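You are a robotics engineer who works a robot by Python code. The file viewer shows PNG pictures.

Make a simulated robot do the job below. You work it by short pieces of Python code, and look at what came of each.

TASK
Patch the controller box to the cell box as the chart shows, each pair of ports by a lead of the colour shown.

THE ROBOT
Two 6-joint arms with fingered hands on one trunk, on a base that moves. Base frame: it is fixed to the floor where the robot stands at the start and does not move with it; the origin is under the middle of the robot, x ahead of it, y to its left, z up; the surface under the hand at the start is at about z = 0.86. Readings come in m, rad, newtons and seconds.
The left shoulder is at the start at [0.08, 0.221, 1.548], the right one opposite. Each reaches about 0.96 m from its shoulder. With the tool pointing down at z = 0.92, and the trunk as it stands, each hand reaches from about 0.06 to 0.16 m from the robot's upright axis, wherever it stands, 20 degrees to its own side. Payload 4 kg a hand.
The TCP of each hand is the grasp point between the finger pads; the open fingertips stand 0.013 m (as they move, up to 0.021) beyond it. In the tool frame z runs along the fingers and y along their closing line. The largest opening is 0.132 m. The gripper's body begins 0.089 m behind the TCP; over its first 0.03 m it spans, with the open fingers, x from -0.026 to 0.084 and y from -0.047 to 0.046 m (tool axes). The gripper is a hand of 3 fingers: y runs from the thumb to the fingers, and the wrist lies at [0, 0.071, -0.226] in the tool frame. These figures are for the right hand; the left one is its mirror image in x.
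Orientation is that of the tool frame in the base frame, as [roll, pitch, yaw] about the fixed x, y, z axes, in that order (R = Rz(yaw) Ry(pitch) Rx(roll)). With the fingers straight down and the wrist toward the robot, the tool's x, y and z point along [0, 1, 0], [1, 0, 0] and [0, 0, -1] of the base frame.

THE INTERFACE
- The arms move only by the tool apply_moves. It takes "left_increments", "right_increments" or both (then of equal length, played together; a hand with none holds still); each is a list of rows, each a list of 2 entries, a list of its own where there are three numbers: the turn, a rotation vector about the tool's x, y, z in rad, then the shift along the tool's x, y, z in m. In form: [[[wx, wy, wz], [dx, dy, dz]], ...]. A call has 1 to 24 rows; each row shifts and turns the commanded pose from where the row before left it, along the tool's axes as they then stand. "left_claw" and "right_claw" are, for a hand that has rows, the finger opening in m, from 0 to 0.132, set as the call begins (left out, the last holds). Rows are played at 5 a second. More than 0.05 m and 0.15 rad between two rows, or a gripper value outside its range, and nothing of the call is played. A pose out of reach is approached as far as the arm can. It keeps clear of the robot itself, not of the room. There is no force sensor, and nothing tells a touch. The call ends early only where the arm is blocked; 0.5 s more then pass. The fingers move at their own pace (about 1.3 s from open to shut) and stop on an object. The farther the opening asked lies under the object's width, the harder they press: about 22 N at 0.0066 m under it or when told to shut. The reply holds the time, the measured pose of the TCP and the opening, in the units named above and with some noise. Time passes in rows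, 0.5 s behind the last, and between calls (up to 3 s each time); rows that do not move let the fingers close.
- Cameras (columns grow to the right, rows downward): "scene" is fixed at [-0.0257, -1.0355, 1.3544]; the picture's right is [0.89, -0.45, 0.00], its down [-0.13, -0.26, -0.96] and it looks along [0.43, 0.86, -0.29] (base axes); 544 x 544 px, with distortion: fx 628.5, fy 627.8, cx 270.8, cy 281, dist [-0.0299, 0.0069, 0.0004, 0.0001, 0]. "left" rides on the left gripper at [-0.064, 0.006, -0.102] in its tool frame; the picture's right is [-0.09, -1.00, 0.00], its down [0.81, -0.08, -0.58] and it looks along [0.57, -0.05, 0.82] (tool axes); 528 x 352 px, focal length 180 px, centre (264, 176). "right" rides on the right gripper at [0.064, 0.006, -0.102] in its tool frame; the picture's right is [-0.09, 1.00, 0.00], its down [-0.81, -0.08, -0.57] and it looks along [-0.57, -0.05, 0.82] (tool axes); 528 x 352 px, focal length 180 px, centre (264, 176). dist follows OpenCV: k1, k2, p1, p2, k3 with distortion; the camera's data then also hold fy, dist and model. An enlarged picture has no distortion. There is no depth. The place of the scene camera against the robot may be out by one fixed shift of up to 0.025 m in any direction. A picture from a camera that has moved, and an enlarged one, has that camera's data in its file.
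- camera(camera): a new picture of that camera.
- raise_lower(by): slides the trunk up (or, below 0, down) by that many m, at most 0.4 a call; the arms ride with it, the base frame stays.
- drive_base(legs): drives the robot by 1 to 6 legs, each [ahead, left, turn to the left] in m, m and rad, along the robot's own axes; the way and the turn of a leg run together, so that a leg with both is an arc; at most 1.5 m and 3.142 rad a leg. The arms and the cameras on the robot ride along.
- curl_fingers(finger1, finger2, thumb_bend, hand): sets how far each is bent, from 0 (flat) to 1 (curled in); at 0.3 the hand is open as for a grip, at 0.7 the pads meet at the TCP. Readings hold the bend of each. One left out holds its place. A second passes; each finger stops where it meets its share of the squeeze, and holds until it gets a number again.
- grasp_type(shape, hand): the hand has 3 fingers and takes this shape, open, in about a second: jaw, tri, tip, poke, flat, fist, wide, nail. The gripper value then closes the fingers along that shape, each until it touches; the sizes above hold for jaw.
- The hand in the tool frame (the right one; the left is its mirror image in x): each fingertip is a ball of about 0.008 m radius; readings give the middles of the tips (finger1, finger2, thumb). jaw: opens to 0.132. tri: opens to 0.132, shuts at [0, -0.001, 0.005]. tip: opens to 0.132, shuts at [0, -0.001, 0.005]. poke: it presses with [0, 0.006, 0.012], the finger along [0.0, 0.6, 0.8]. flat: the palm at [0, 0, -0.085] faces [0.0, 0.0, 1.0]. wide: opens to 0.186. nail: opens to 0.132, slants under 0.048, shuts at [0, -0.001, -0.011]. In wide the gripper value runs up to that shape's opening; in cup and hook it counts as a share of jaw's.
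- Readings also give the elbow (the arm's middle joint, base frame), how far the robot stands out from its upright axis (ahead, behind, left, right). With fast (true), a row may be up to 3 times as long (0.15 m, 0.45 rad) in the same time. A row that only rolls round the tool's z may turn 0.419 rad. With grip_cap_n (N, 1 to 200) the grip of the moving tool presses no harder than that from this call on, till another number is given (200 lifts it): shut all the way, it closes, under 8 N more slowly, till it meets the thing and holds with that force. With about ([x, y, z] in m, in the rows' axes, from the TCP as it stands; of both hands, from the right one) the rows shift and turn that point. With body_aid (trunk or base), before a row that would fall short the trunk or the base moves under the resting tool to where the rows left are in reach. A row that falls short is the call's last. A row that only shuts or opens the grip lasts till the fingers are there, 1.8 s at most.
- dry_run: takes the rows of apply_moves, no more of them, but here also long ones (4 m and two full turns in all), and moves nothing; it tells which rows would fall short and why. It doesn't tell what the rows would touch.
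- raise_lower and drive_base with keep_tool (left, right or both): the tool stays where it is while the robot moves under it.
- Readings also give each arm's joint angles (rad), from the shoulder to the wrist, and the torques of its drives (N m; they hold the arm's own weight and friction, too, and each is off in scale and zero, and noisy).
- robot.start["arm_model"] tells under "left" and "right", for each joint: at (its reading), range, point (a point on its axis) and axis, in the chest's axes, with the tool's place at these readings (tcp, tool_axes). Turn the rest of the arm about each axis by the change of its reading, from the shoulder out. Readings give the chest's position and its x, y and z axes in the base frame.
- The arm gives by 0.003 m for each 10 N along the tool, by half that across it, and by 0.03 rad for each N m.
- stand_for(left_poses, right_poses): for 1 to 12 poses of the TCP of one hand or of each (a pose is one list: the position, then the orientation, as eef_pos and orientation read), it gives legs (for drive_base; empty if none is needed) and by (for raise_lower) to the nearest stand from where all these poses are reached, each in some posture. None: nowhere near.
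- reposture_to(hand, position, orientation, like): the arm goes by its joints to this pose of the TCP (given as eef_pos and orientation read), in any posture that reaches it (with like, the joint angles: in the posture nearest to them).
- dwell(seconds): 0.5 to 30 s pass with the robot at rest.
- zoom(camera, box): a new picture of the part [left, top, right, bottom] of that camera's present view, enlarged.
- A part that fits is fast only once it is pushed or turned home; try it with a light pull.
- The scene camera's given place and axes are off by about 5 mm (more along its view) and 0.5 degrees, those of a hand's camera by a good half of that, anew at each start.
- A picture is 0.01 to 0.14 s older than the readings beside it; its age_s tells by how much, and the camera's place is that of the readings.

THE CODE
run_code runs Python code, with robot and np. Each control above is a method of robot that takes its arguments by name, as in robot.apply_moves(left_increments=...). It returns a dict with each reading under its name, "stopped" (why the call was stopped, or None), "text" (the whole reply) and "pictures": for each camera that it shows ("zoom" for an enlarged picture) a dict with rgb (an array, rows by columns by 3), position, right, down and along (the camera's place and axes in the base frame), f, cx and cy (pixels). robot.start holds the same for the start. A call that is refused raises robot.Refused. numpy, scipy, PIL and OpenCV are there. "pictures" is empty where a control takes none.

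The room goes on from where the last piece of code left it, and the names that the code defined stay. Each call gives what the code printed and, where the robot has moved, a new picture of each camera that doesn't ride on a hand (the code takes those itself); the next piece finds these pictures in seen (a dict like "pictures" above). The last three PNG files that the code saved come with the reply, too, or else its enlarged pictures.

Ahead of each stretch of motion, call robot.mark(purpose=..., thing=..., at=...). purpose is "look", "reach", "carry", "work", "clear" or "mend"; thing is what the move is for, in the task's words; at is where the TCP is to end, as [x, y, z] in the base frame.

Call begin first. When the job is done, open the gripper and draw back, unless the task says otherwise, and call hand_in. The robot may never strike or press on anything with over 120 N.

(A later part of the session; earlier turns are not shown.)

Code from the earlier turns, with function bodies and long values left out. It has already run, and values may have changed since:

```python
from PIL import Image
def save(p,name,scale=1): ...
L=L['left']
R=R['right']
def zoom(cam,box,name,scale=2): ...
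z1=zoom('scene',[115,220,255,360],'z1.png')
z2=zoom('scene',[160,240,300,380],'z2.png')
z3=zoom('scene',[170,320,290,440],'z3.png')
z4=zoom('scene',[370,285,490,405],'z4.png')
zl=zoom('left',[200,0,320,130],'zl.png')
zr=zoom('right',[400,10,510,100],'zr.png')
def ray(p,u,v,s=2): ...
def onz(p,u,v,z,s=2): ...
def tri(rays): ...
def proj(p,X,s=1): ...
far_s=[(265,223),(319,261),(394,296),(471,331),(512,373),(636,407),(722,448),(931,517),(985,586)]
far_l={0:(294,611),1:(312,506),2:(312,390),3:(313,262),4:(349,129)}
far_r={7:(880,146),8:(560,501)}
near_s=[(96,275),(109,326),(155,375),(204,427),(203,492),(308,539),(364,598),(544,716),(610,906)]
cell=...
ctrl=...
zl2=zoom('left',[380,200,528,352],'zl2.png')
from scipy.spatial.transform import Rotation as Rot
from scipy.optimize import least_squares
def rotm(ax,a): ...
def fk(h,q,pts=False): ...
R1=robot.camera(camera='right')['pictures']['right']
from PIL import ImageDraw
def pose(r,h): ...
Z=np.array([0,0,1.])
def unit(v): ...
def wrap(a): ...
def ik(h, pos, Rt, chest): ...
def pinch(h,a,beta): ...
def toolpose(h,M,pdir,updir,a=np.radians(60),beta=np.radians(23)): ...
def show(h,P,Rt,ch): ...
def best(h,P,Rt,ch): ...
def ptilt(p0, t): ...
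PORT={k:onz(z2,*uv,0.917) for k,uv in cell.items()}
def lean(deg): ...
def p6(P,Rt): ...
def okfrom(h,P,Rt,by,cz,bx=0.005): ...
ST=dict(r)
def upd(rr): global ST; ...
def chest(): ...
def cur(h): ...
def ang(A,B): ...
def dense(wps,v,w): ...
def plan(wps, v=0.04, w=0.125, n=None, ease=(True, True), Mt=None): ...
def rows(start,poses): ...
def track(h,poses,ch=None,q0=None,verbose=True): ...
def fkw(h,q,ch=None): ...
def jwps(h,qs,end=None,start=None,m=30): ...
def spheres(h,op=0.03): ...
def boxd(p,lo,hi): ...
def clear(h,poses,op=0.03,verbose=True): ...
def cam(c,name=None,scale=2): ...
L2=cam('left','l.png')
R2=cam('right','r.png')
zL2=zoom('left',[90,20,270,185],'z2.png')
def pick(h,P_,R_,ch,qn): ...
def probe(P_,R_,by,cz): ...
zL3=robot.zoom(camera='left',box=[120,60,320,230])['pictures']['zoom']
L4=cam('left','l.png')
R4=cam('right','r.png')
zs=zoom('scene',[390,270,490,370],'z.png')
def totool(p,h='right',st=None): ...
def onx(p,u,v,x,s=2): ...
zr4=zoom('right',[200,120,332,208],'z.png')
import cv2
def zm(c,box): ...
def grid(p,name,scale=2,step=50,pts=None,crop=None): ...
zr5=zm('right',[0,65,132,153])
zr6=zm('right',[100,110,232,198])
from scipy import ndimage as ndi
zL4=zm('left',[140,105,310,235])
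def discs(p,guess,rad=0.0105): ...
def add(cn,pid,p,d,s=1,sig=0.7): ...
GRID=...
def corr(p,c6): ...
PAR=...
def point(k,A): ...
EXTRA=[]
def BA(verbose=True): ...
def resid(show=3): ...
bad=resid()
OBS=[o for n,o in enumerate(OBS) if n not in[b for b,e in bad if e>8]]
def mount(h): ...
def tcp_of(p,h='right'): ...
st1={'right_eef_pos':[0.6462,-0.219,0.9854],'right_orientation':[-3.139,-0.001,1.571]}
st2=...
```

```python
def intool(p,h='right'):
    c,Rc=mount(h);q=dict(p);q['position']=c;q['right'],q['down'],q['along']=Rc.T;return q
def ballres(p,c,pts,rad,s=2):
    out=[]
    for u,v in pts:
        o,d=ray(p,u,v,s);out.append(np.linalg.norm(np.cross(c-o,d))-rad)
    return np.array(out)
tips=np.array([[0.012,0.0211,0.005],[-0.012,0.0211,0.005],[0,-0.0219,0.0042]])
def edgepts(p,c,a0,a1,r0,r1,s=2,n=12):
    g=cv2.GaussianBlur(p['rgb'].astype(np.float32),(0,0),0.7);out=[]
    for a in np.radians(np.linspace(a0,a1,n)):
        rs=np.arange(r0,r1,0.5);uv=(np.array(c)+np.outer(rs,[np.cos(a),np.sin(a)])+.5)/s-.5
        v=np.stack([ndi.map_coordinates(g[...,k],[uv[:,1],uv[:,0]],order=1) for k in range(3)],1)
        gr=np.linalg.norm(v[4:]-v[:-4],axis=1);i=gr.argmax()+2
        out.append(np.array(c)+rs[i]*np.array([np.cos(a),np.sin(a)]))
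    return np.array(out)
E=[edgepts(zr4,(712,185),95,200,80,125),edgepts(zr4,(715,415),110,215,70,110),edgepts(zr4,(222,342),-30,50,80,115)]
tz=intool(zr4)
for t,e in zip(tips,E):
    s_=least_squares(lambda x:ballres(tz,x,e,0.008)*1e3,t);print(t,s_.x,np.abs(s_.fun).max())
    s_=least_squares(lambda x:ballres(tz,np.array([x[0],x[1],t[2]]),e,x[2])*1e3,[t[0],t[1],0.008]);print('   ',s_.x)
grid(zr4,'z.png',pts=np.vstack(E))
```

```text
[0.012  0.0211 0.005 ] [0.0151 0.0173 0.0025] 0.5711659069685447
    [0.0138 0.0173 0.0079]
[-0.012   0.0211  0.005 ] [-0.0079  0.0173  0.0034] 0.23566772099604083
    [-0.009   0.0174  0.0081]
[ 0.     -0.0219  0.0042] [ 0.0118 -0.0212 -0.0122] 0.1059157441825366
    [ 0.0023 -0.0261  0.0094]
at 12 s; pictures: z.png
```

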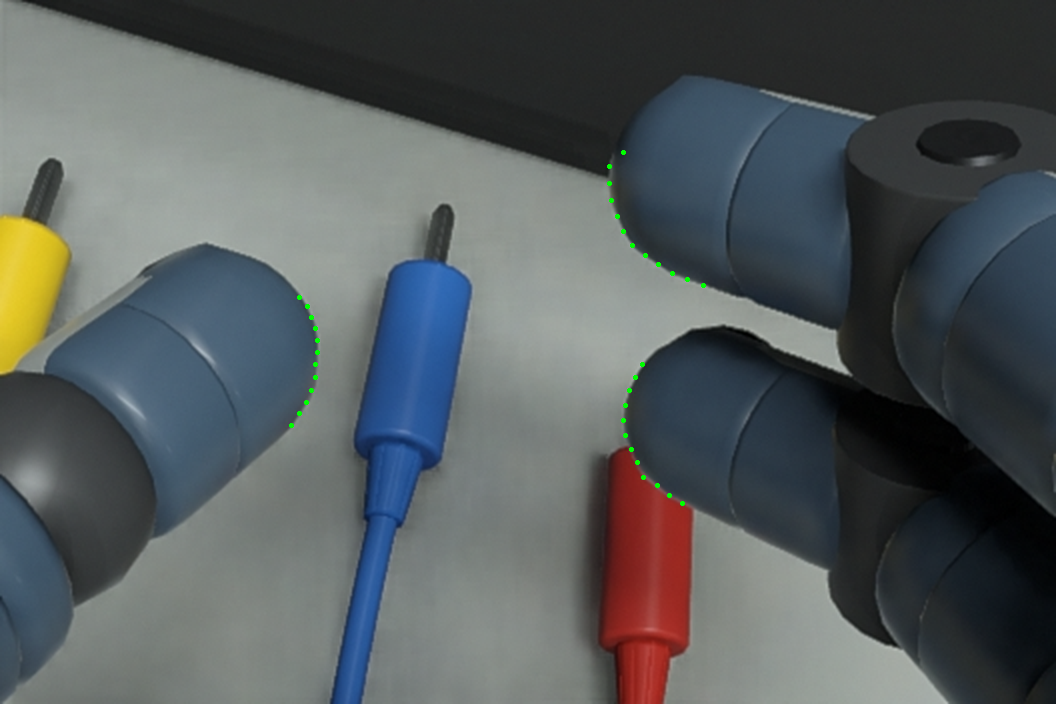

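```python
RAD=[0.008,0.008,0.0093]
def ex1(A):
    t=corr(tz,A['right']);return np.concatenate([ballres(t,c,e,r_)/0.0008 for c,e,r_ in zip(tips,E,RAD)])
zS0=zm('scene',[340,190,470,330]);zS0.pop('rgb')
Ps,Rs_=tcp_of(R1);tw0=[Ps+Rs_@np.array(t) for t in[(0.012,0.074,0.005),(-0.012,0.074,0.005),(0,-0.075,0.004)]]
Ps,Rs_=tcp_of(zr4);tw1=[Ps+Rs_@tips[1],Ps+Rs_@tips[2]]
def ex2(A):
    a=corr(zS0,A['scene']);b=corr({k:v for k,v in zs.items() if k!='rgb'},A['scene'])
    return np.r_[((proj(a,np.array(tw0),2)-[(725,908),(796,936),(235,1016)])/6).ravel(),((proj(b,np.array(tw1),2)-[(737,505),(550,458)])/6).ravel()]
EXTRA=[ex1,ex2]
s=BA();resid();print(ex2(PAR)*6)
for i in range(9): print(i,point(('F',i),PAR),point(('N',i),PAR))
PORT={k:point(k,PAR) for k in GRID};print(PORT)
```

```text
rms 0.2888199969992467 1.3572073926863517
left [-0.0025 -0.0001  0.0021 -0.0006  0.0026  0.0014] [0.0016 0.0013 0.0016 0.0024 0.0028 0.0024]
right [0.0041 0.0017 0.0019 0.0015 0.0003 0.002 ] [0.0004 0.0006 0.0009 0.0043 0.0029 0.0028]
scene [ 0.0085  0.0129  0.0016  0.0071 -0.002   0.0037] [0.0033 0.0015 0.0044 0.001  0.0024 0.0013]
box [ 0.4681  0.193   0.0013  0.4601  0.3965 -0.054   0.9194  0.0741  0.06  ] [0.0015 0.0012 0.0027 0.0018 0.0016 0.0027 0.0009 0.0003 0.0002]
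zp [0.8645] [0.0007]
[ 6.6702 -3.2415  5.4876 -1.6448 -1.6644 -1.8351  3.5044  0.3709  2.3673  3.4667]
0 [0.8765 0.0705 0.8645] [0.3379 0.0687 0.8645]
1 [0.8695 0.0397 0.8645] [0.3311 0.0404 0.8645]
2 [0.8699 0.01   0.8645] [0.3311 0.0111 0.8645]
3 [ 0.8699 -0.0194  0.8645] [ 0.3312 -0.0186  0.8645]
4 [ 0.859  -0.0473  0.8645] [ 0.3202 -0.0484  0.8645]
5 [ 0.8701 -0.0786  0.8645] [ 0.331  -0.0785  0.8645]
6 [ 0.87   -0.1083  0.8645] [ 0.3311 -0.1081  0.8645]
7 [ 0.8812 -0.1633  0.8645] [ 0.3424 -0.169   0.8645]
8 [ 0.8622 -0.1993  0.8645] [ 0.3246 -0.2392  0.8645]
{'FAN': array([0.3939, 0.2529, 0.9194]), 'END': array([0.3939, 0.1929, 0.9194]), 'BELT R': array([0.394 , 0.1329, 0.9194]), 'BELT L': array([0.468 , 0.253 , 0.9194]), 'BRAKE': array([0.4681, 0.193 , 0.9194]), 'HOME': array([0.4681, 0.133 , 0.9194]), 'GATE': array([0.5421, 0.2531, 0.9194]), 'TABLE': array([0.5422, 0.1931, 0.9194]), 'LAMP': array([0.5423, 0.1331, 0.9194]), 'IN 1': array([0.3893, 0.4604, 0.9194]), 'IN 2': array([0.3861, 0.4005, 0.9194]), 'IN 3': array([0.3828, 0.3406, 0.9194]), 'OUT 1': array([0.4633, 0.4564, 0.9194]), 'OUT 2': array([0.4601, 0.3965, 0.9194]), 'OUT 3': array([0.4568, 0.3366, 0.9194]), 'SUPPLY 1': array([0.5373, 0.4524, 0.9194]), 'SUPPLY 2': array([0.5341, 0.3925, 0.9194]), 'SUPPLY 3': array([0.5308, 0.3325, 0.9194])}
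at 12 s; pictures: 201_zoom.png
```

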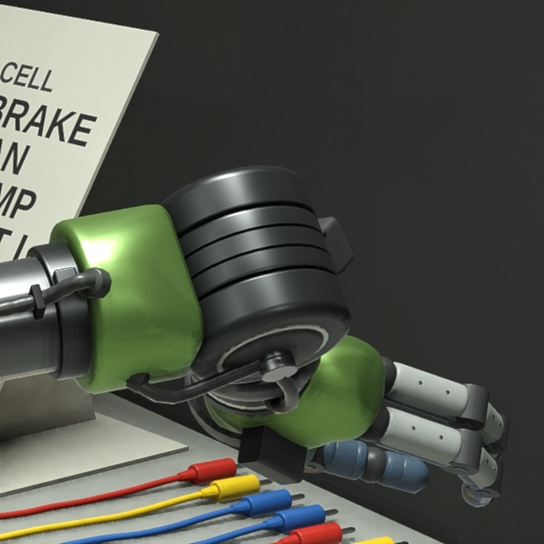

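```python
def C_(p,cn): return corr(p,PAR[cn])
def colmask(rgb,col):
    f=cv2.GaussianBlur(rgb.astype(np.float32),(0,0),0.6);r_,g,b=f[...,0],f[...,1],f[...,2]
    if col=='blue': v=(b-r_)/(b+r_+20)-0.36
    if col=='red': v=(r_-(g+b)/2)/(r_+(g+b)/2+20)-0.30
    if col=='yellow': v=(np.minimum(r_,g*1.2)-b)/(r_+b+20)-0.30
    return v
def chroma(rgb,col):
    f=cv2.GaussianBlur(rgb.astype(np.float32),(0,0),0.6);r_,g,b=f[...,0],f[...,1],f[...,2]
    return {'blue':b-r_,'red':r_-g,'yellow':(r_+g)/2-b}[col]
DIM=dict(r=0.0065,l=0.030,pin=0.014)
def frame(p):
    a=unit(np.cross(p,[0.3,0.5,0.81]));return a,np.cross(p,a)
TH=np.linspace(0,2*np.pi,48,endpoint=False)
def ringw(c,p,r_):
    a,b=frame(p);return c+r_*(np.outer(np.cos(TH),a)+np.outer(np.sin(TH),b))
def bodypts(S,p,r_=None,l=None):
    r_=r_ or DIM['r'];l=l or DIM['l']
    return np.vstack([ringw(S,p,r_-0.0005),ringw(S-0.0005*p,p,r_),ringw(S-(l-0.0008)*p,p,r_),ringw(S-l*p,p,r_-0.0008)])
from scipy.spatial import ConvexHull
def sdist(uv,pts):
    eq=ConvexHull(uv).equations;return (pts@eq[:,:2].T+eq[:,2]).max(1)
def outline(pic,col,S,p,band=10,n=90,r_=None,l=None):
    # edge points of the body found along the normals of the model outline
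    uv=proj(pic,bodypts(S,p,r_,l));hv=uv[ConvexHull(uv).vertices];hv=np.vstack([hv,hv[:1]])
    sl=np.r_[0,np.cumsum(np.linalg.norm(np.diff(hv,axis=0),axis=1))];t=np.linspace(0,sl[-1],n,endpoint=False)
    ip=lambda t: np.stack([np.interp(t%sl[-1],sl,hv[:,0]),np.interp(t%sl[-1],sl,hv[:,1])],1)
    c=ip(t);tg=ip(t+1)-ip(t-1);nr=np.stack([tg[:,1],-tg[:,0]],1);nr/=np.linalg.norm(nr,axis=1)[:,None]
    if (nr*(c-c.mean(0))).sum()<0: nr=-nr
    m=colmask(pic['rgb'],col);ch=chroma(pic['rgb'],col);out=[];H_,W_=m.shape
    ds=np.arange(-band-4,band+4,0.25)
    for c0,n0 in zip(c,nr):
        q=c0+np.outer(ds,n0)
        if q.min()<1 or q[:,0].max()>W_-2 or q[:,1].max()>H_-2: continue
        v=ndi.map_coordinates(m,[q[:,1],q[:,0]],order=1);w=ndi.map_coordinates(ch,[q[:,1],q[:,0]],order=1)
        k=np.where((v[:-1]>0)&(v[1:]<=0))[0];k=k[(k>12)&(k<len(ds)-13)]
        if not len(k): continue
        k=k[np.abs(ds[k]).argmin()]
        if v[k-10]<=0 or v[k+10]>0: continue
        mid=(w[k-8]+w[k+8])/2;kk=np.where((w[k-8:k+8]>mid)&(w[k-7:k+9]<=mid))[0]
        if len(kk): out.append(q[k-8+kk[0]]+n0*0.125)
    return np.array(out).reshape(-1,2)
def dirv(az,el): return np.array([np.cos(az)*np.cos(el),np.sin(az)*np.cos(el),np.sin(el)])
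ZA=PAR['zp'][0]
def fitlying(pics,col,S0,az0,free=False,zfix=None,bands=(14,8,4,3)):
    x=np.array([S0[0],S0[1],az0,S0[2],DIM['r'],DIM['l']])
    for band in bands:
        g=lambda x:(np.array([x[0],x[1],x[3]]),dirv(x[2],0))
        EP=[outline(pc,col,*g(x),band=band,r_=x[4],l=x[5]) for pc in pics]
        def f(y):
            y=np.r_[y,x[len(y):]]
            return np.concatenate([sdist(proj(pc,bodypts(*g(y),y[4],y[5])),e) for pc,e in zip(pics,EP) if len(e)])
        n_=6 if free else (3 if zfix is None or zfix else 4)
        s_=least_squares(f,x[:n_],loss='cauchy',f_scale=max(0.7,band/5),x_scale=np.array([1e-3,1e-3,0.05,1e-3,1e-3,1e-3])[:n_],diff_step=None);x[:n_]=s_.x
    return x,EP,np.median(np.abs(s_.fun))
for i,col,pc in[(7,'blue',zr4),(5,'yellow',zr6),(4,'red',zr6),(2,'blue',zr5),(1,'yellow',zr5)]:
    T=point(('F',i),PAR)
    x,EP,e=fitlying([C_(pc,'right'),C_(zs,'scene')],col,T-[0.014,0,0],0,free=True)
    print(i,x,[len(a) for a in EP],e,'pin',T[0]-x[0])
```

```text
7 [ 0.8671 -0.1634  0.0175  0.8651  0.0058  0.0286] [83, 84] 0.3028047839158603 pin 0.01413754190581007
5 [ 0.8557 -0.0788  0.0035  0.8647  0.0062  0.0284] [81, 73] 0.1282145748706398 pin 0.014373195318880039
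4 [ 0.8446 -0.0475  0.0064  0.865   0.0061  0.0283] [80, 84] 0.14141957175620234 pin 0.014412924361623003
2 [0.8554 0.01   0.0093 0.865  0.0059 0.0283] [79, 76] 0.33217200527946034 pin 0.01447670653917521
1 [0.8551 0.0391 0.0044 0.8652 0.0062 0.0282] [61, 72] 0.28306933237527687 pin 0.014449707050304239
at 12 s; pictures: none, as the robot has not moved
```

```python
DIM.update(r=0.006,l=0.0283,pin=0.0143);ZA=0.865;ZT=0.859
Tt=np.array([0,-0.0127,0.004]);At=np.array([-0.012,0.012,0.005])
def pinchframe(a=np.radians(60)):
    c=unit(At-Tt);zz=unit(Z-c*(Z@c));e1=np.cross(c,zz)
    p=np.cos(a)*e1+np.sin(a)*zz;u=np.sin(a)*e1-np.cos(a)*zz
    tl=0.047;up=u*np.cos(tl)-c*np.sin(tl);lat=c*np.cos(tl)+u*np.sin(tl)
    M=Tt+lat*0.0143-up*0.0038     # point on the plug axis, tool frame
    return p,up,lat,M
pT,upT,latT,MT=pinchframe();print(pT,upT,latT,MT)
def tpose(M,pdir,updir,p=None,Mt=None):
    p=pT if p is None else p;Mt=MT if Mt is None else Mt
    up=unit(upT-p*(upT@p));updir=unit(updir-pdir*(updir@pdir))
    Rt=np.stack([pdir,updir,np.cross(pdir,updir)],1)@np.stack([p,up,np.cross(p,up)],1).T
    return np.array(M)-Rt@Mt,Rt
GRIP=0.0215
def now():
    return tcp_of(zm('right',[200,120,332,208]))
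def go(poses,claw=None,start=None,**kw):
    start=start or now();rw=rows(start,poses);first=True
    while rw:
        n=len(rw) if len(rw)<=24 else (len(rw)+1)//2 if len(rw)<=48 else 24
        a=dict(right_increments=rw[:n],**kw)
        if first and claw is not None: a['right_claw']=claw
        rr=upd(robot.apply_moves(**a));rw=rw[n:];first=False
        if rr['stopped'] or 'short' in rr['text']: print('STOPPED',rr['stopped'],rr['text'][:400]);break
    P_,R_=cur('right');print('t',ST['time'],'err',(P_-poses[-1][0])*1e3,'mm',Rot.from_matrix(R_@poses[-1][1].T).as_rotvec(),'w',ST['right_gripper_width'],'cz',ST['chest position'][2])
    return rr
def mk(purpose,thing,P): robot.mark(purpose=purpose,thing=thing,at=[float(x) for x in P])
x,EP,e=fitlying([C_(zr4,'right')],'blue',np.array([0.867,-0.1634,ZA]),0);print(x,e)
S7=np.array([x[0],x[1],ZA]);p7=dirv(x[2],0)
Pg,Rg=tpose(S7-GRIP*p7,p7,Z)
ps=plan([now(),(Pg+[-0.002,0,0.013],Rg)],v=0.025);track('right',ps)
mk('reach','blue lead, far plug',Pg)
go(ps,claw=0.017)
def look(name='z.png',box=[200,120,332,208]):
    p=zm('right',box);save(p,name,2);return p
zr=look();print(tcp_of(zr)[0]-ps[-1][0],ST['right_fingertips'],ST['right_bend'])
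zs_=zoom('scene',[410,300,500,390],'z2.png')
```

```text
[0.4635 0.1901 0.8655] [ 0.7907  0.3521 -0.5008] [-0.4     0.9164  0.0129] [-0.0087 -0.0009  0.0061]
[ 0.867  -0.1635  0.0147  0.865   0.006   0.0283] 0.3717525605979404
right 5 rows; far: [] min margin 0.68 max step 0.12 end q [ 0.3   0.71  0.    0.71  0.91 -1.13  0.22]
t 14.2 err [ 1.1369 -1.2271  0.6245] mm [ 0.0017 -0.0026 -0.0013] w 0.0163 cz 1.3702
[ 0.0015 -0.0016 -0.0004] [[0.012, 0.0158, 0.0061], [-0.0117, 0.0159, 0.0059], [-0.0001, -0.0176, 0.0038]] [0.65, 0.65, 0.64]
at 14 s; pictures: scene, z.png, z2.png
```

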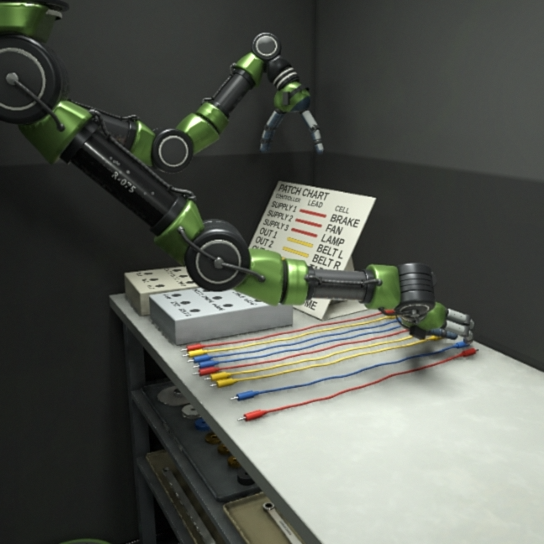

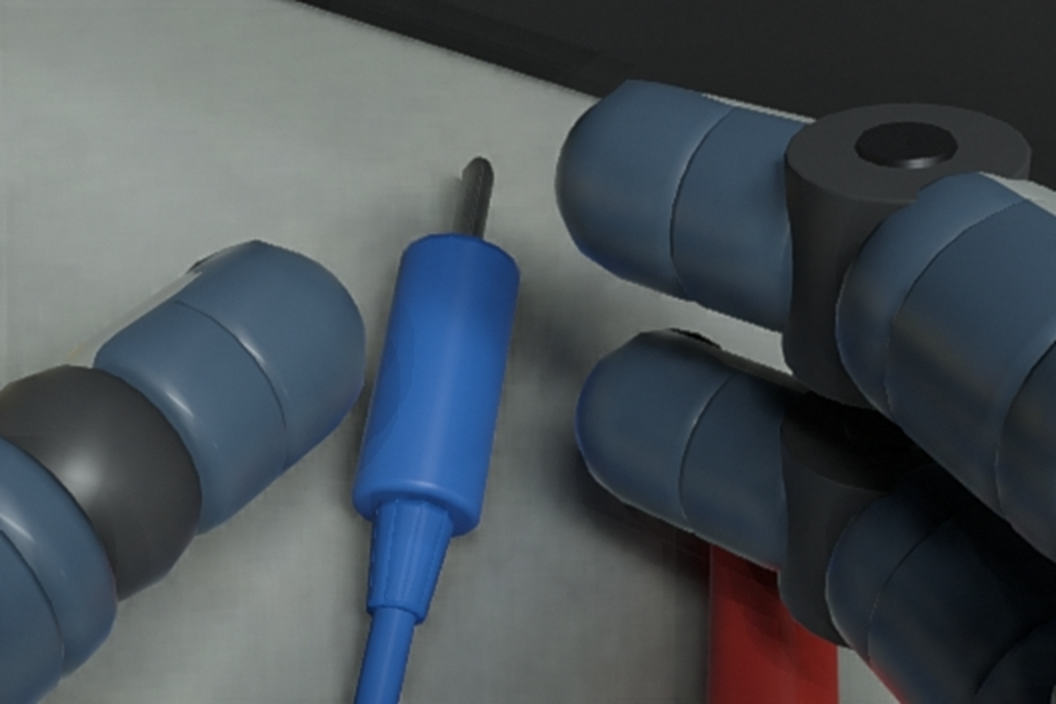

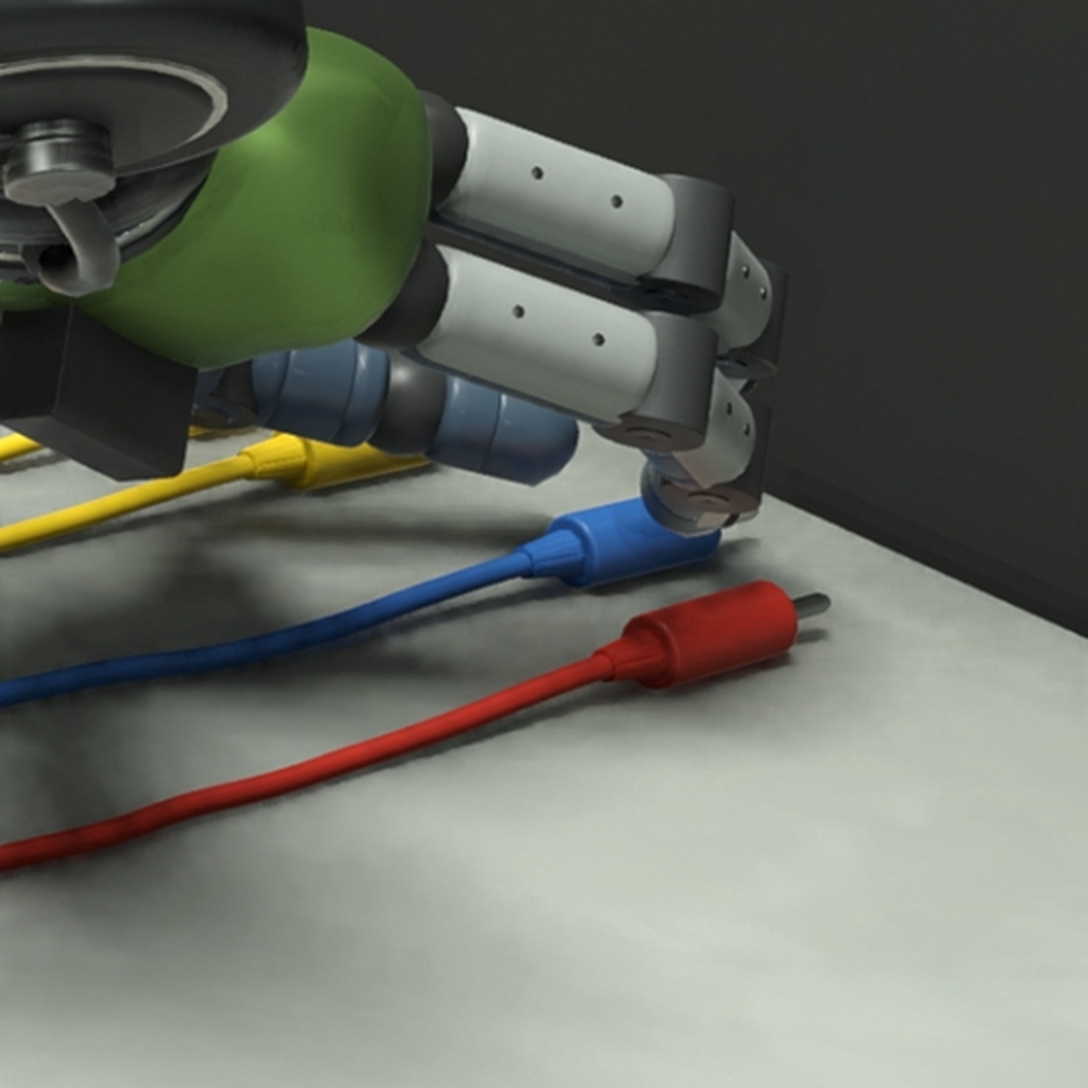

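```python
x,EP,e=fitlying([C_(zr,'right')],'blue',S7,0.015);print(x,e)
x2,EP,e=fitlying([C_(zr,'right'),C_(zs_,'scene')],'blue',S7,0.015,zfix=False);print(x2,e)
x3,EP,e=fitlying([C_(zr,'right')],'blue',S7,0.015,zfix=False);print(x3,e)
Pn,Rn=tcp_of(zr)
tw=np.array([Pn+Rn@np.array(t) for t in ST['right_fingertips']]);print(tw)
im=Image.open('z2.png');d=ImageDraw.Draw(im);pc=C_(zs_,'scene')
for t,r_ in zip(tw,RAD):
    u,v=proj(pc,t,2);rp_=r_*pc['f']*2/((t-pc['position'])@pc['along']);d.ellipse([u-rp_,v-rp_,u+rp_,v+rp_],outline=(0,255,0))
im.save('z2.png')
```

```text
[ 0.8674 -0.1644  0.0138  0.865   0.006   0.0283] 0.13179219515495788
[ 0.8671 -0.1643  0.0144  0.8655  0.006   0.0283] 0.3837556360485621
[ 0.8671 -0.1643  0.0139  0.8655  0.006   0.0283] 0.36806434066703275
[[ 0.8579 -0.1723  0.8999]
 [ 0.8469 -0.182   0.8813]
 [ 0.8436 -0.1467  0.8797]]
at 14 s; pictures: z2.png
```

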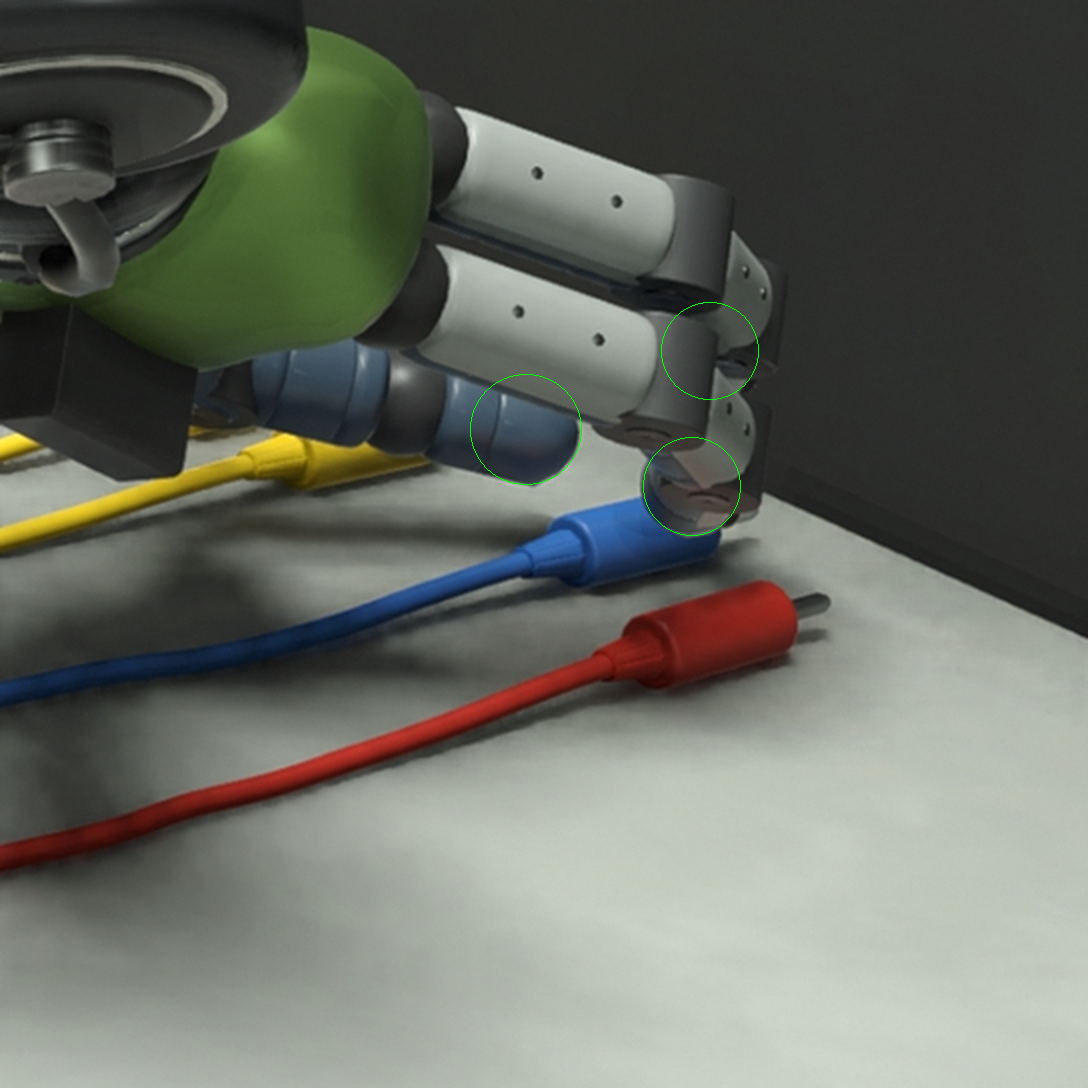

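```python
S7=np.array([x2[0],x2[1],x2[3]]);p7=dirv(x2[2],0)
Pg,Rg=tpose(S7-GRIP*p7,p7,Z)
ps=plan([now(),(Pg,Rg)],v=0.008)
go(ps)
zr=look('z1.png');print(tcp_of(zr)[0]-Pg,ST['right_fingertips'],ST['right_joint torques'])
x3,EP,e=fitlying([C_(zr,'right')],'blue',S7,0.015,zfix=False);print(x3,e)
Pn,Rn=tcp_of(zr);print('grip point vs wanted (tool->world)',(Pn+Rn@MT)-(np.array([x3[0],x3[1],x3[3]])-GRIP*dirv(x3[2],0)))
zs_=zoom('scene',[410,300,500,390],'z2.png')
```

```text
t 15.4 err [-0.2942 -0.1892  2.9819] mm [ 0.001  -0.0046 -0.0034] w 0.0164 cz 1.3702
[-0.0007  0.0011  0.0012] [[0.012, 0.0158, 0.0061], [-0.0117, 0.0159, 0.0059], [-0.0002, -0.0173, 0.0038]] [1.53, 19.37, -1.1, 6.6, 0.45, 0.38, 0.05]
[ 0.8665 -0.1631  0.0153  0.8656  0.006   0.0283] 0.3455348833001466
grip point vs wanted (tool->world) [-0.0001 -0.0001  0.0012]
at 15 s; pictures: scene, z1.png, z2.png
```

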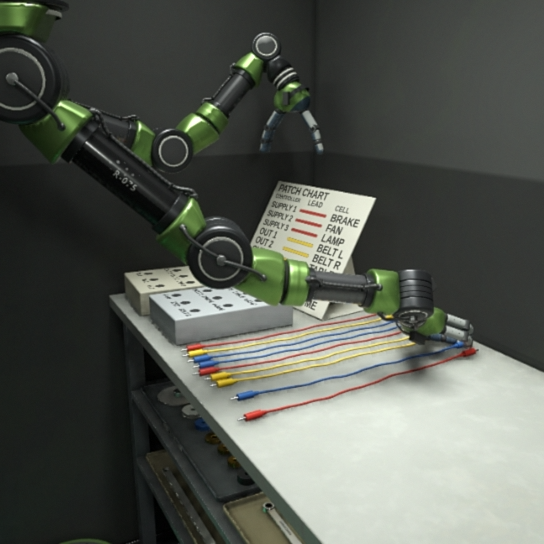

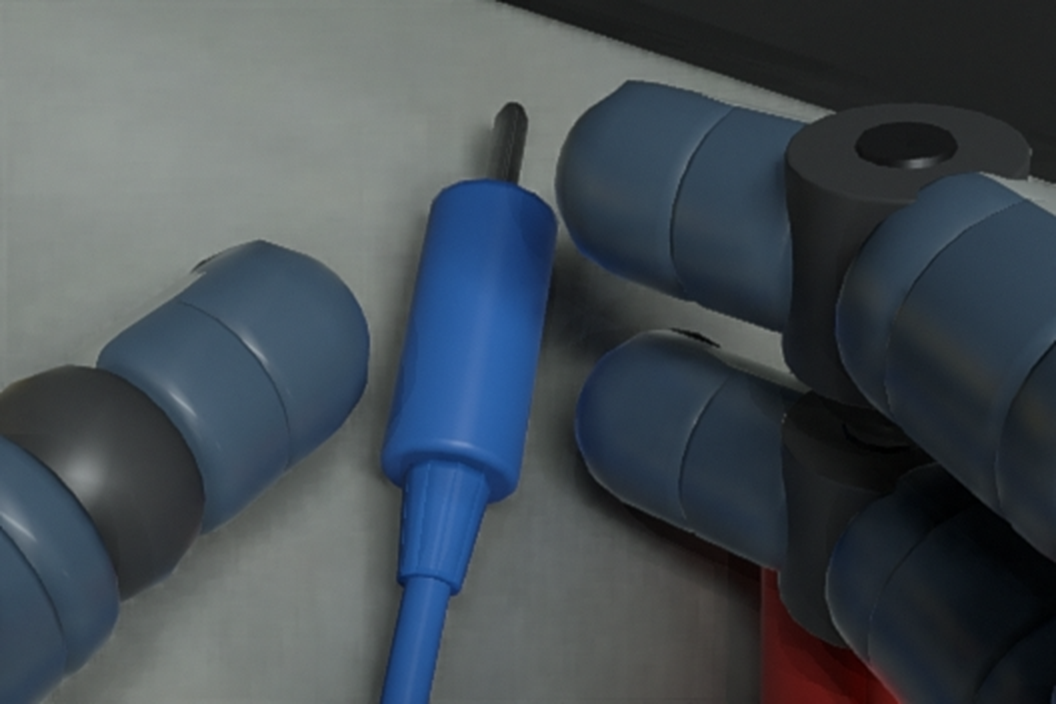

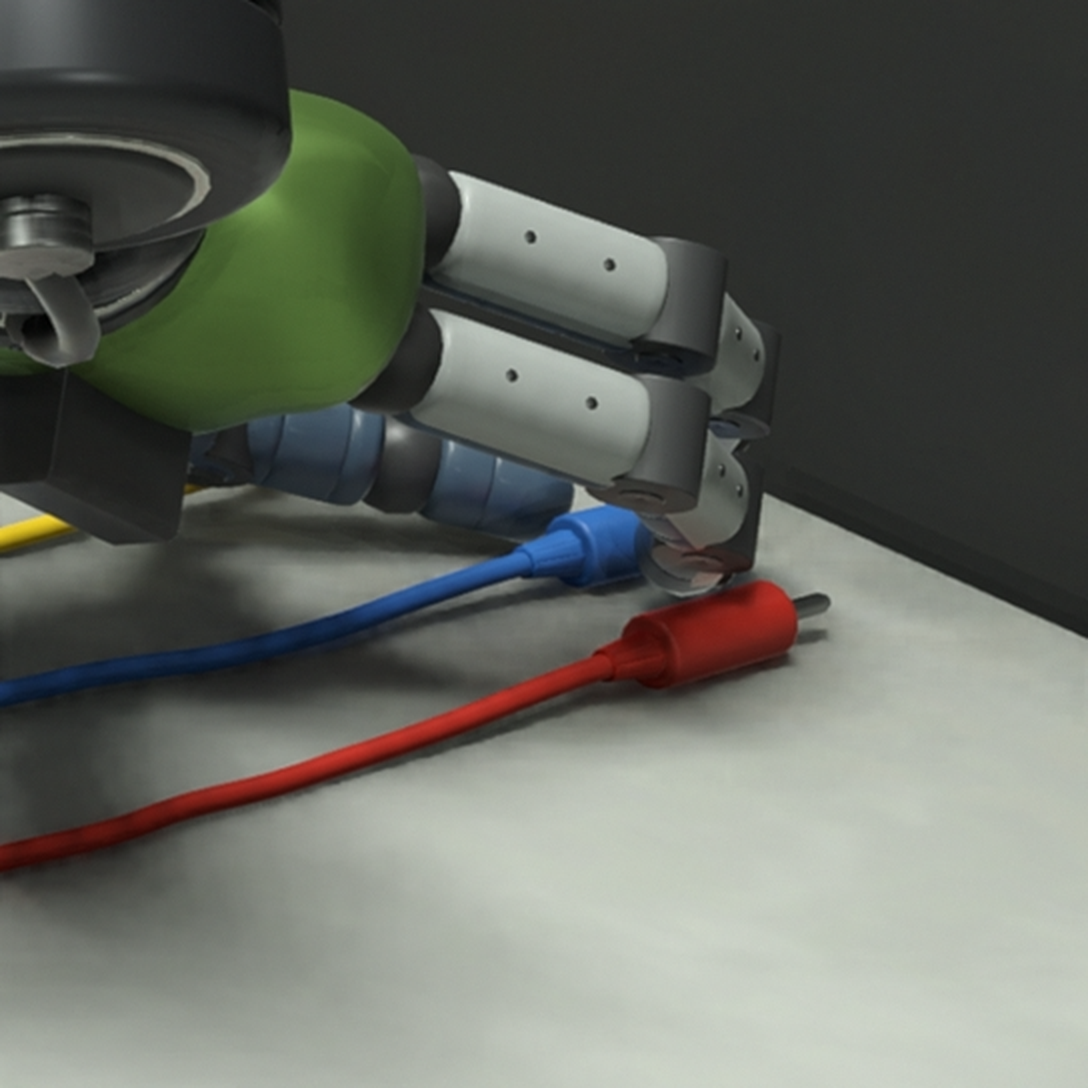

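```python
r=upd(robot.curl_fingers(finger1=0.635,finger2=0.75,thumb_bend=0.75,hand='right'))
print(r['stopped'],r['right_fingertips'],r['right_bend'],r['right_gripper_width'],r['right_eef_pos'],r['right_joint torques'])
zr=look('z1.png');print(tcp_of(zr)[0]-Pg)
zs_=zoom('scene',[410,300,500,390],'z2.png')
def fitheld(pics,col,S0,p0,bands=(14,8,4,3),prior=None):
    a,b=frame(p0);x=np.r_[S0,0,0];g=lambda x:(x[:3],unit(p0+a*x[3]+b*x[4]))
    for band in bands:
        EP=[outline(pc,col,*g(x),band=band) for pc in pics]
        def f(y):
            res=[sdist(proj(pc,bodypts(*g(y))),e) for pc,e in zip(pics,EP) if len(e)]
            if prior: res.append(prior(*g(y)))
            return np.concatenate(res)
        s_=least_squares(f,x,loss='cauchy',f_scale=max(0.7,band/5),x_scale=[1e-3]*3+[0.05]*2);x=s_.x
    return (*g(x),EP,np.median(np.abs(s_.fun)))
def overlay(pc,S,p,name,EP=None,extra=None):
    im=Image.fromarray(pc['rgb']);im=im.resize((im.width*2,im.height*2),Image.LANCZOS);d=ImageDraw.Draw(im)
    uv=proj(pc,bodypts(S,p),2);hv=uv[ConvexHull(uv).vertices];d.line([tuple(q) for q in np.vstack([hv,hv[:1]])],fill=(0,255,0))
    u,v=proj(pc,S+p*DIM['pin'],2);d.line([u-5,v,u+5,v],fill=(0,255,0));d.line([u,v-5,u,v+5],fill=(0,255,0))
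    if extra is not None:
        for q in np.atleast_2d(extra):
            u,v=proj(pc,q,2);d.line([u-5,v-5,u+5,v+5],fill=(255,0,255));d.line([u-5,v+5,u+5,v-5],fill=(255,0,255))
    im.save(name)
tc=C_(intool(zr),'right')
Sh,ph,EP,e=fitheld([tc],'blue',MT+GRIP*pT,pT);print(Sh,MT+GRIP*pT,ph,pT,e,len(EP[0]))
overlay(tc,Sh,ph,'z1.png')
```

```text
None [[0.012, 0.019, 0.0065], [-0.0119, 0.0078, 0.0031], [0.0005, -0.0107, 0.0035]] [0.63, 0.71, 0.69] 0.0174 [0.8427, -0.1619, 0.8775] [1.09, 19.94, -1.31, 7.08, 0.57, 0.31, -0.02]
[-0.0014  0.0003  0.0009]
[0.0011 0.0045 0.0257] [0.0012 0.0032 0.0247] [0.4637 0.2792 0.8408] [0.4635 0.1901 0.8655] 0.3250892398418159 51
at 16 s; pictures: scene, z2.png, z1.png
```

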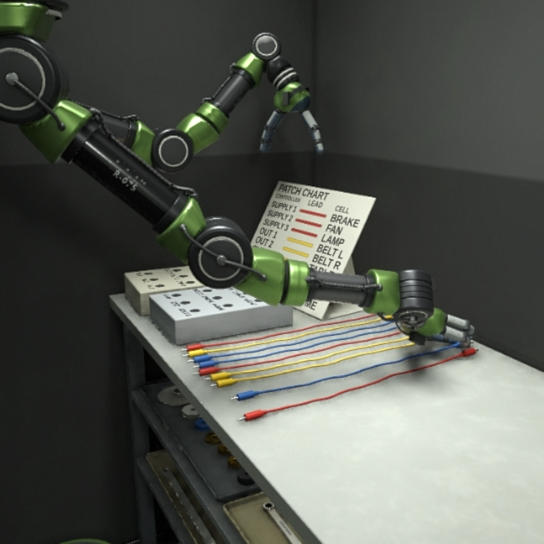

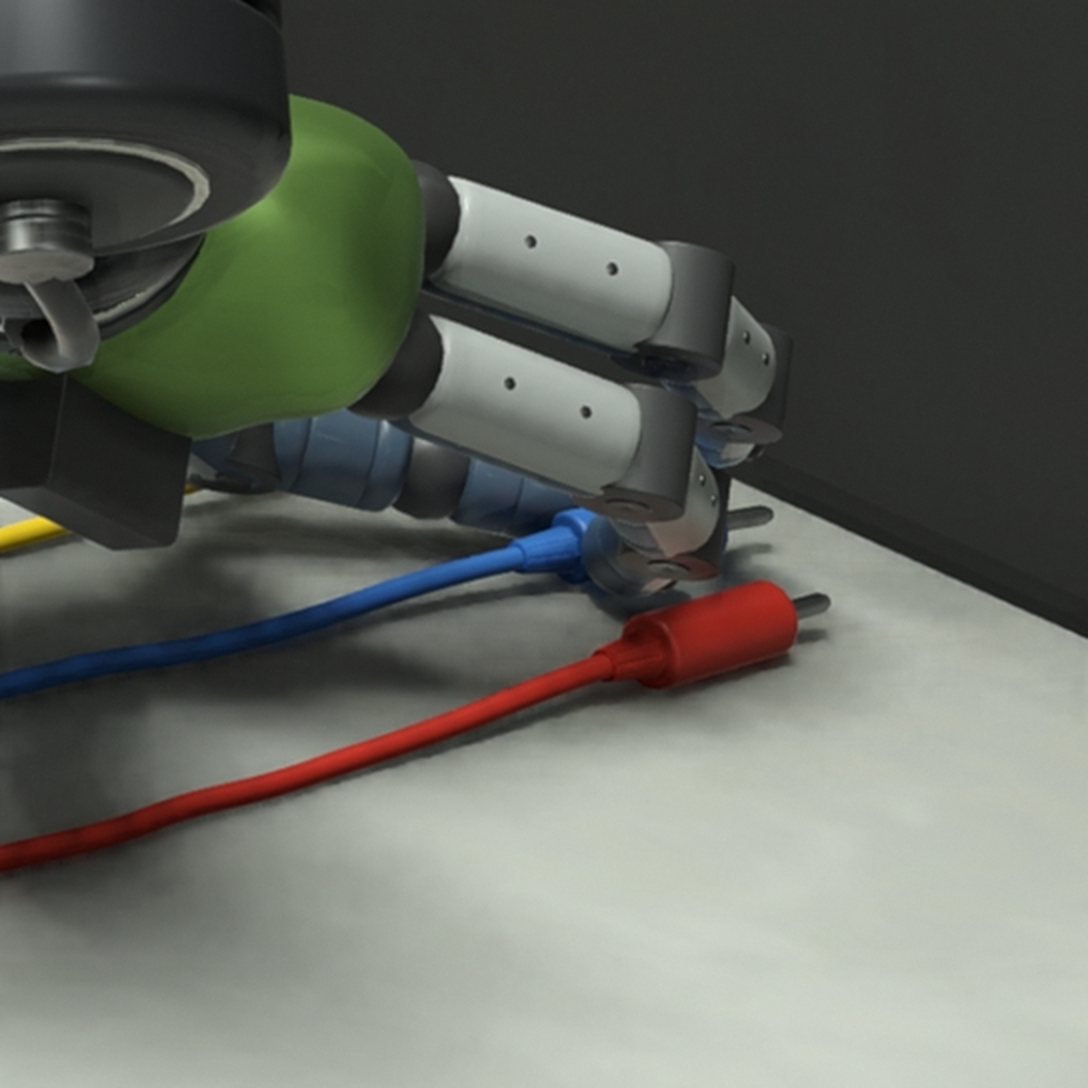

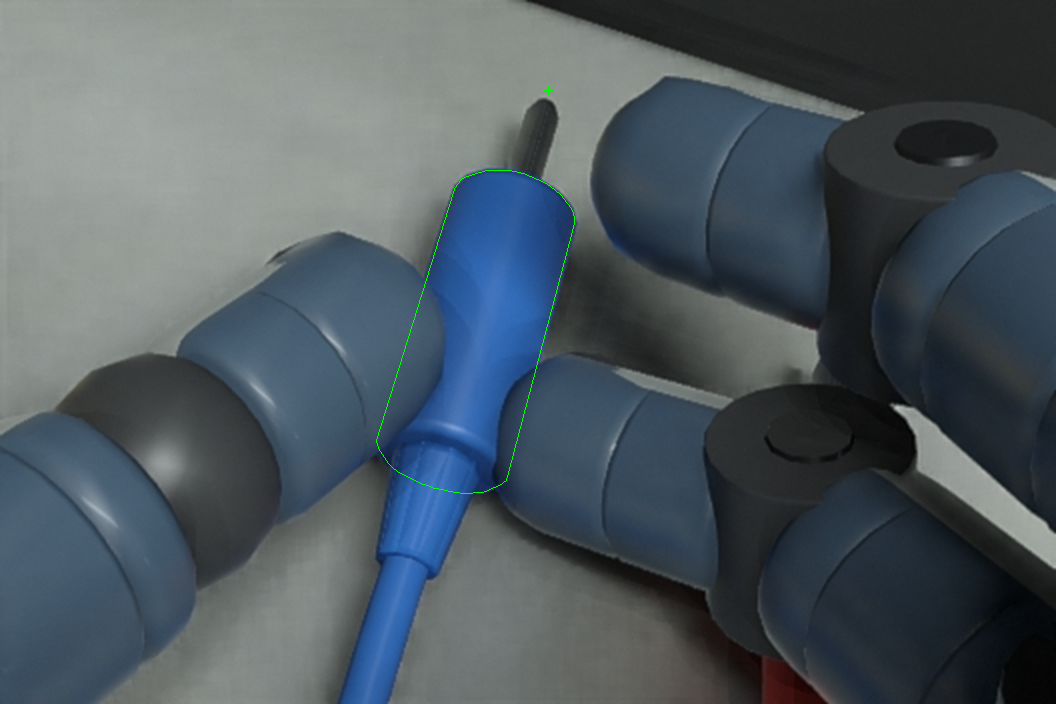

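```python
Pn,Rn=now()
mk('carry','blue lead, far plug',Pn+[-0.012,0,0.03])
ps=plan([(Pn,Rn),(Pn+[-0.012,0,0.03],Rn)],v=0.012)
go(ps);print(ST['right_fingertips'],ST['right_bend'])
zr=look('z1.png');zs_=zoom('scene',[400,285,490,375],'z2.png')
tc=C_(intool(zr),'right')
Sh,ph,EP,e=fitheld([tc],'blue',Sh,ph);print(Sh,ph,e,len(EP[0]))
overlay(tc,Sh,ph,'z1.png')
```

```text
t 17.8 err [-1.0179  0.6845 -0.7723] mm [0.0013 0.0011 0.0083] w 0.0173 cz 1.3702
[[0.012, 0.019, 0.0065], [-0.0119, 0.0078, 0.0031], [0.0005, -0.0107, 0.0035]] [0.63, 0.71, 0.69]
[0.0006 0.0048 0.0264] [0.4815 0.3097 0.8199] 0.24407625052316462 52
at 18 s; pictures: scene, z2.png, z1.png
```

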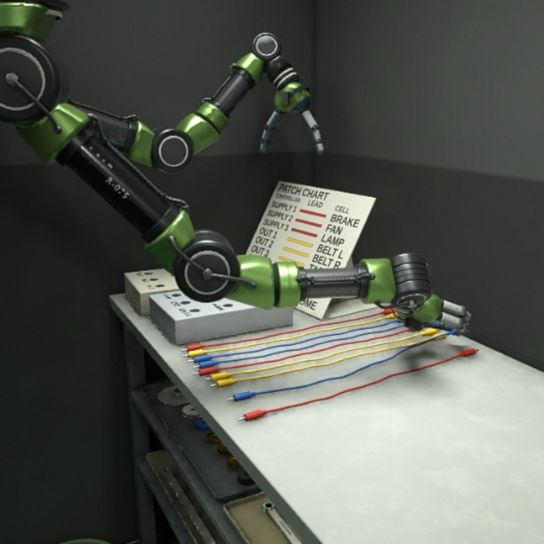

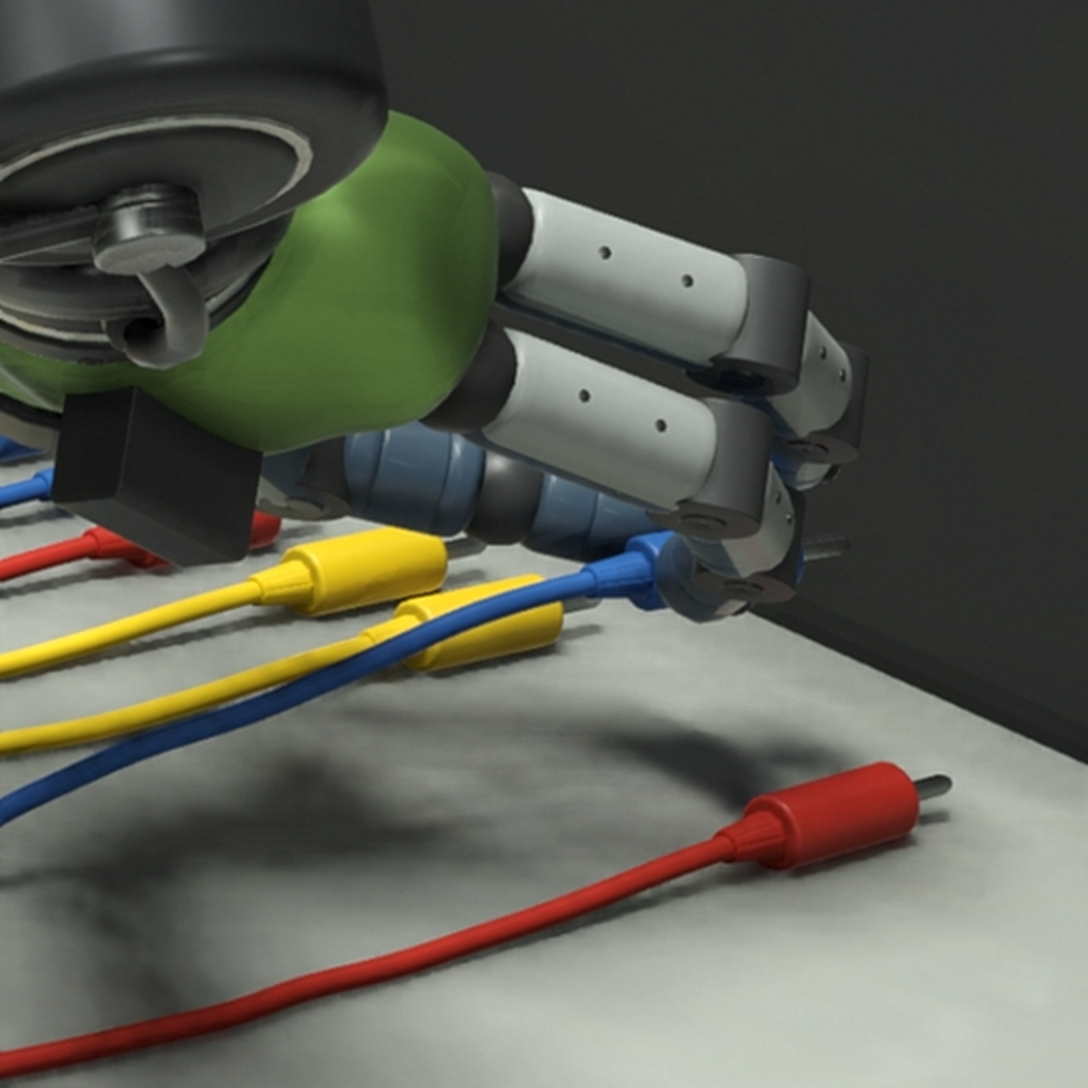

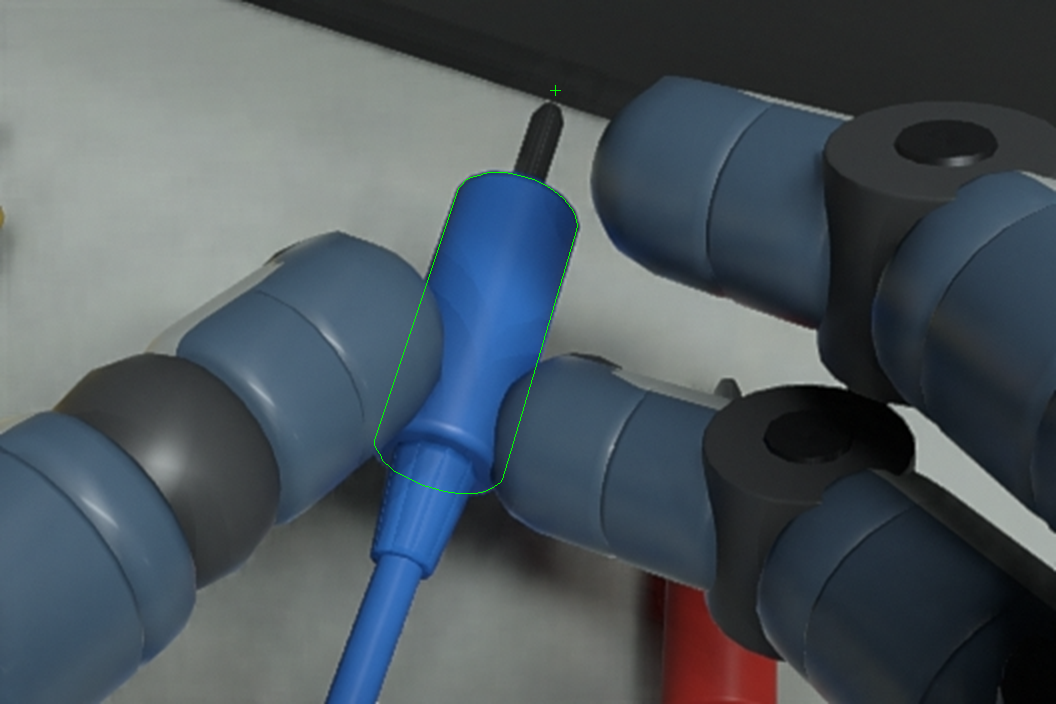

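```python
DIM.update(cl=0.0098,c0=0.0042,c1=0.0029)
def conepts(S,p,D=None):
    D=D or DIM
    return np.vstack([ringw(S-D['l']*p,p,D['c0']),ringw(S-(D['l']+D['cl'])*p,p,D['c1'])])
def ov2(pc,S,p,name,extra=None):
    overlay(pc,S,p,name,extra=extra);im=Image.open(name);d=ImageDraw.Draw(im)
    d.line([tuple(q) for q in proj(pc,ringw(S-(DIM['l']+DIM['cl'])*p,p,DIM['c1']),2)],fill=(0,255,0));im.save(name)
pc=C_(zr6,'right');x,EP,e=fitlying([pc],'red',np.array([0.8446,-0.0475,ZA]),0,zfix=False)
ov2(pc,np.array([x[0],x[1],x[3]]),dirv(x[2],0),'z1.png');print(x)
def tipprior(pc,uv,sig=0.3):
    uv=(np.array(uv)+.5)/2-.5
    return lambda S,p:(proj(pc,S+p*DIM['pin'])-uv)/sig*np.ones(2)
Sh,ph,EP,e=fitheld([tc],'blue',Sh,ph,prior=lambda S,p:np.tile(tipprior(tc,(551,103),1)(S,p),10));print(Sh,ph,e)
ov2(tc,Sh,ph,'z2.png')
Pn,Rn=tcp_of(zr);S2,p2,EP,e=fitheld([C_(zr,'right'),C_(zs_,'scene')],'blue',Pn+Rn@Sh,Rn@ph);print(Rn.T@(S2-Pn),Rn.T@p2)
ov2(C_(zs_,'scene'),Pn+Rn@Sh,Rn@ph,'z3.png')
```

```text
[ 0.8441 -0.0482  0.008   0.8662  0.006   0.0283]
[0.0007 0.0047 0.0252] [0.3981 0.2848 0.872 ] 0.37431629604549244
[0.001  0.0048 0.0251] [0.4336 0.3067 0.8473]
at 18 s; pictures: z1.png, z2.png, z3.png
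```

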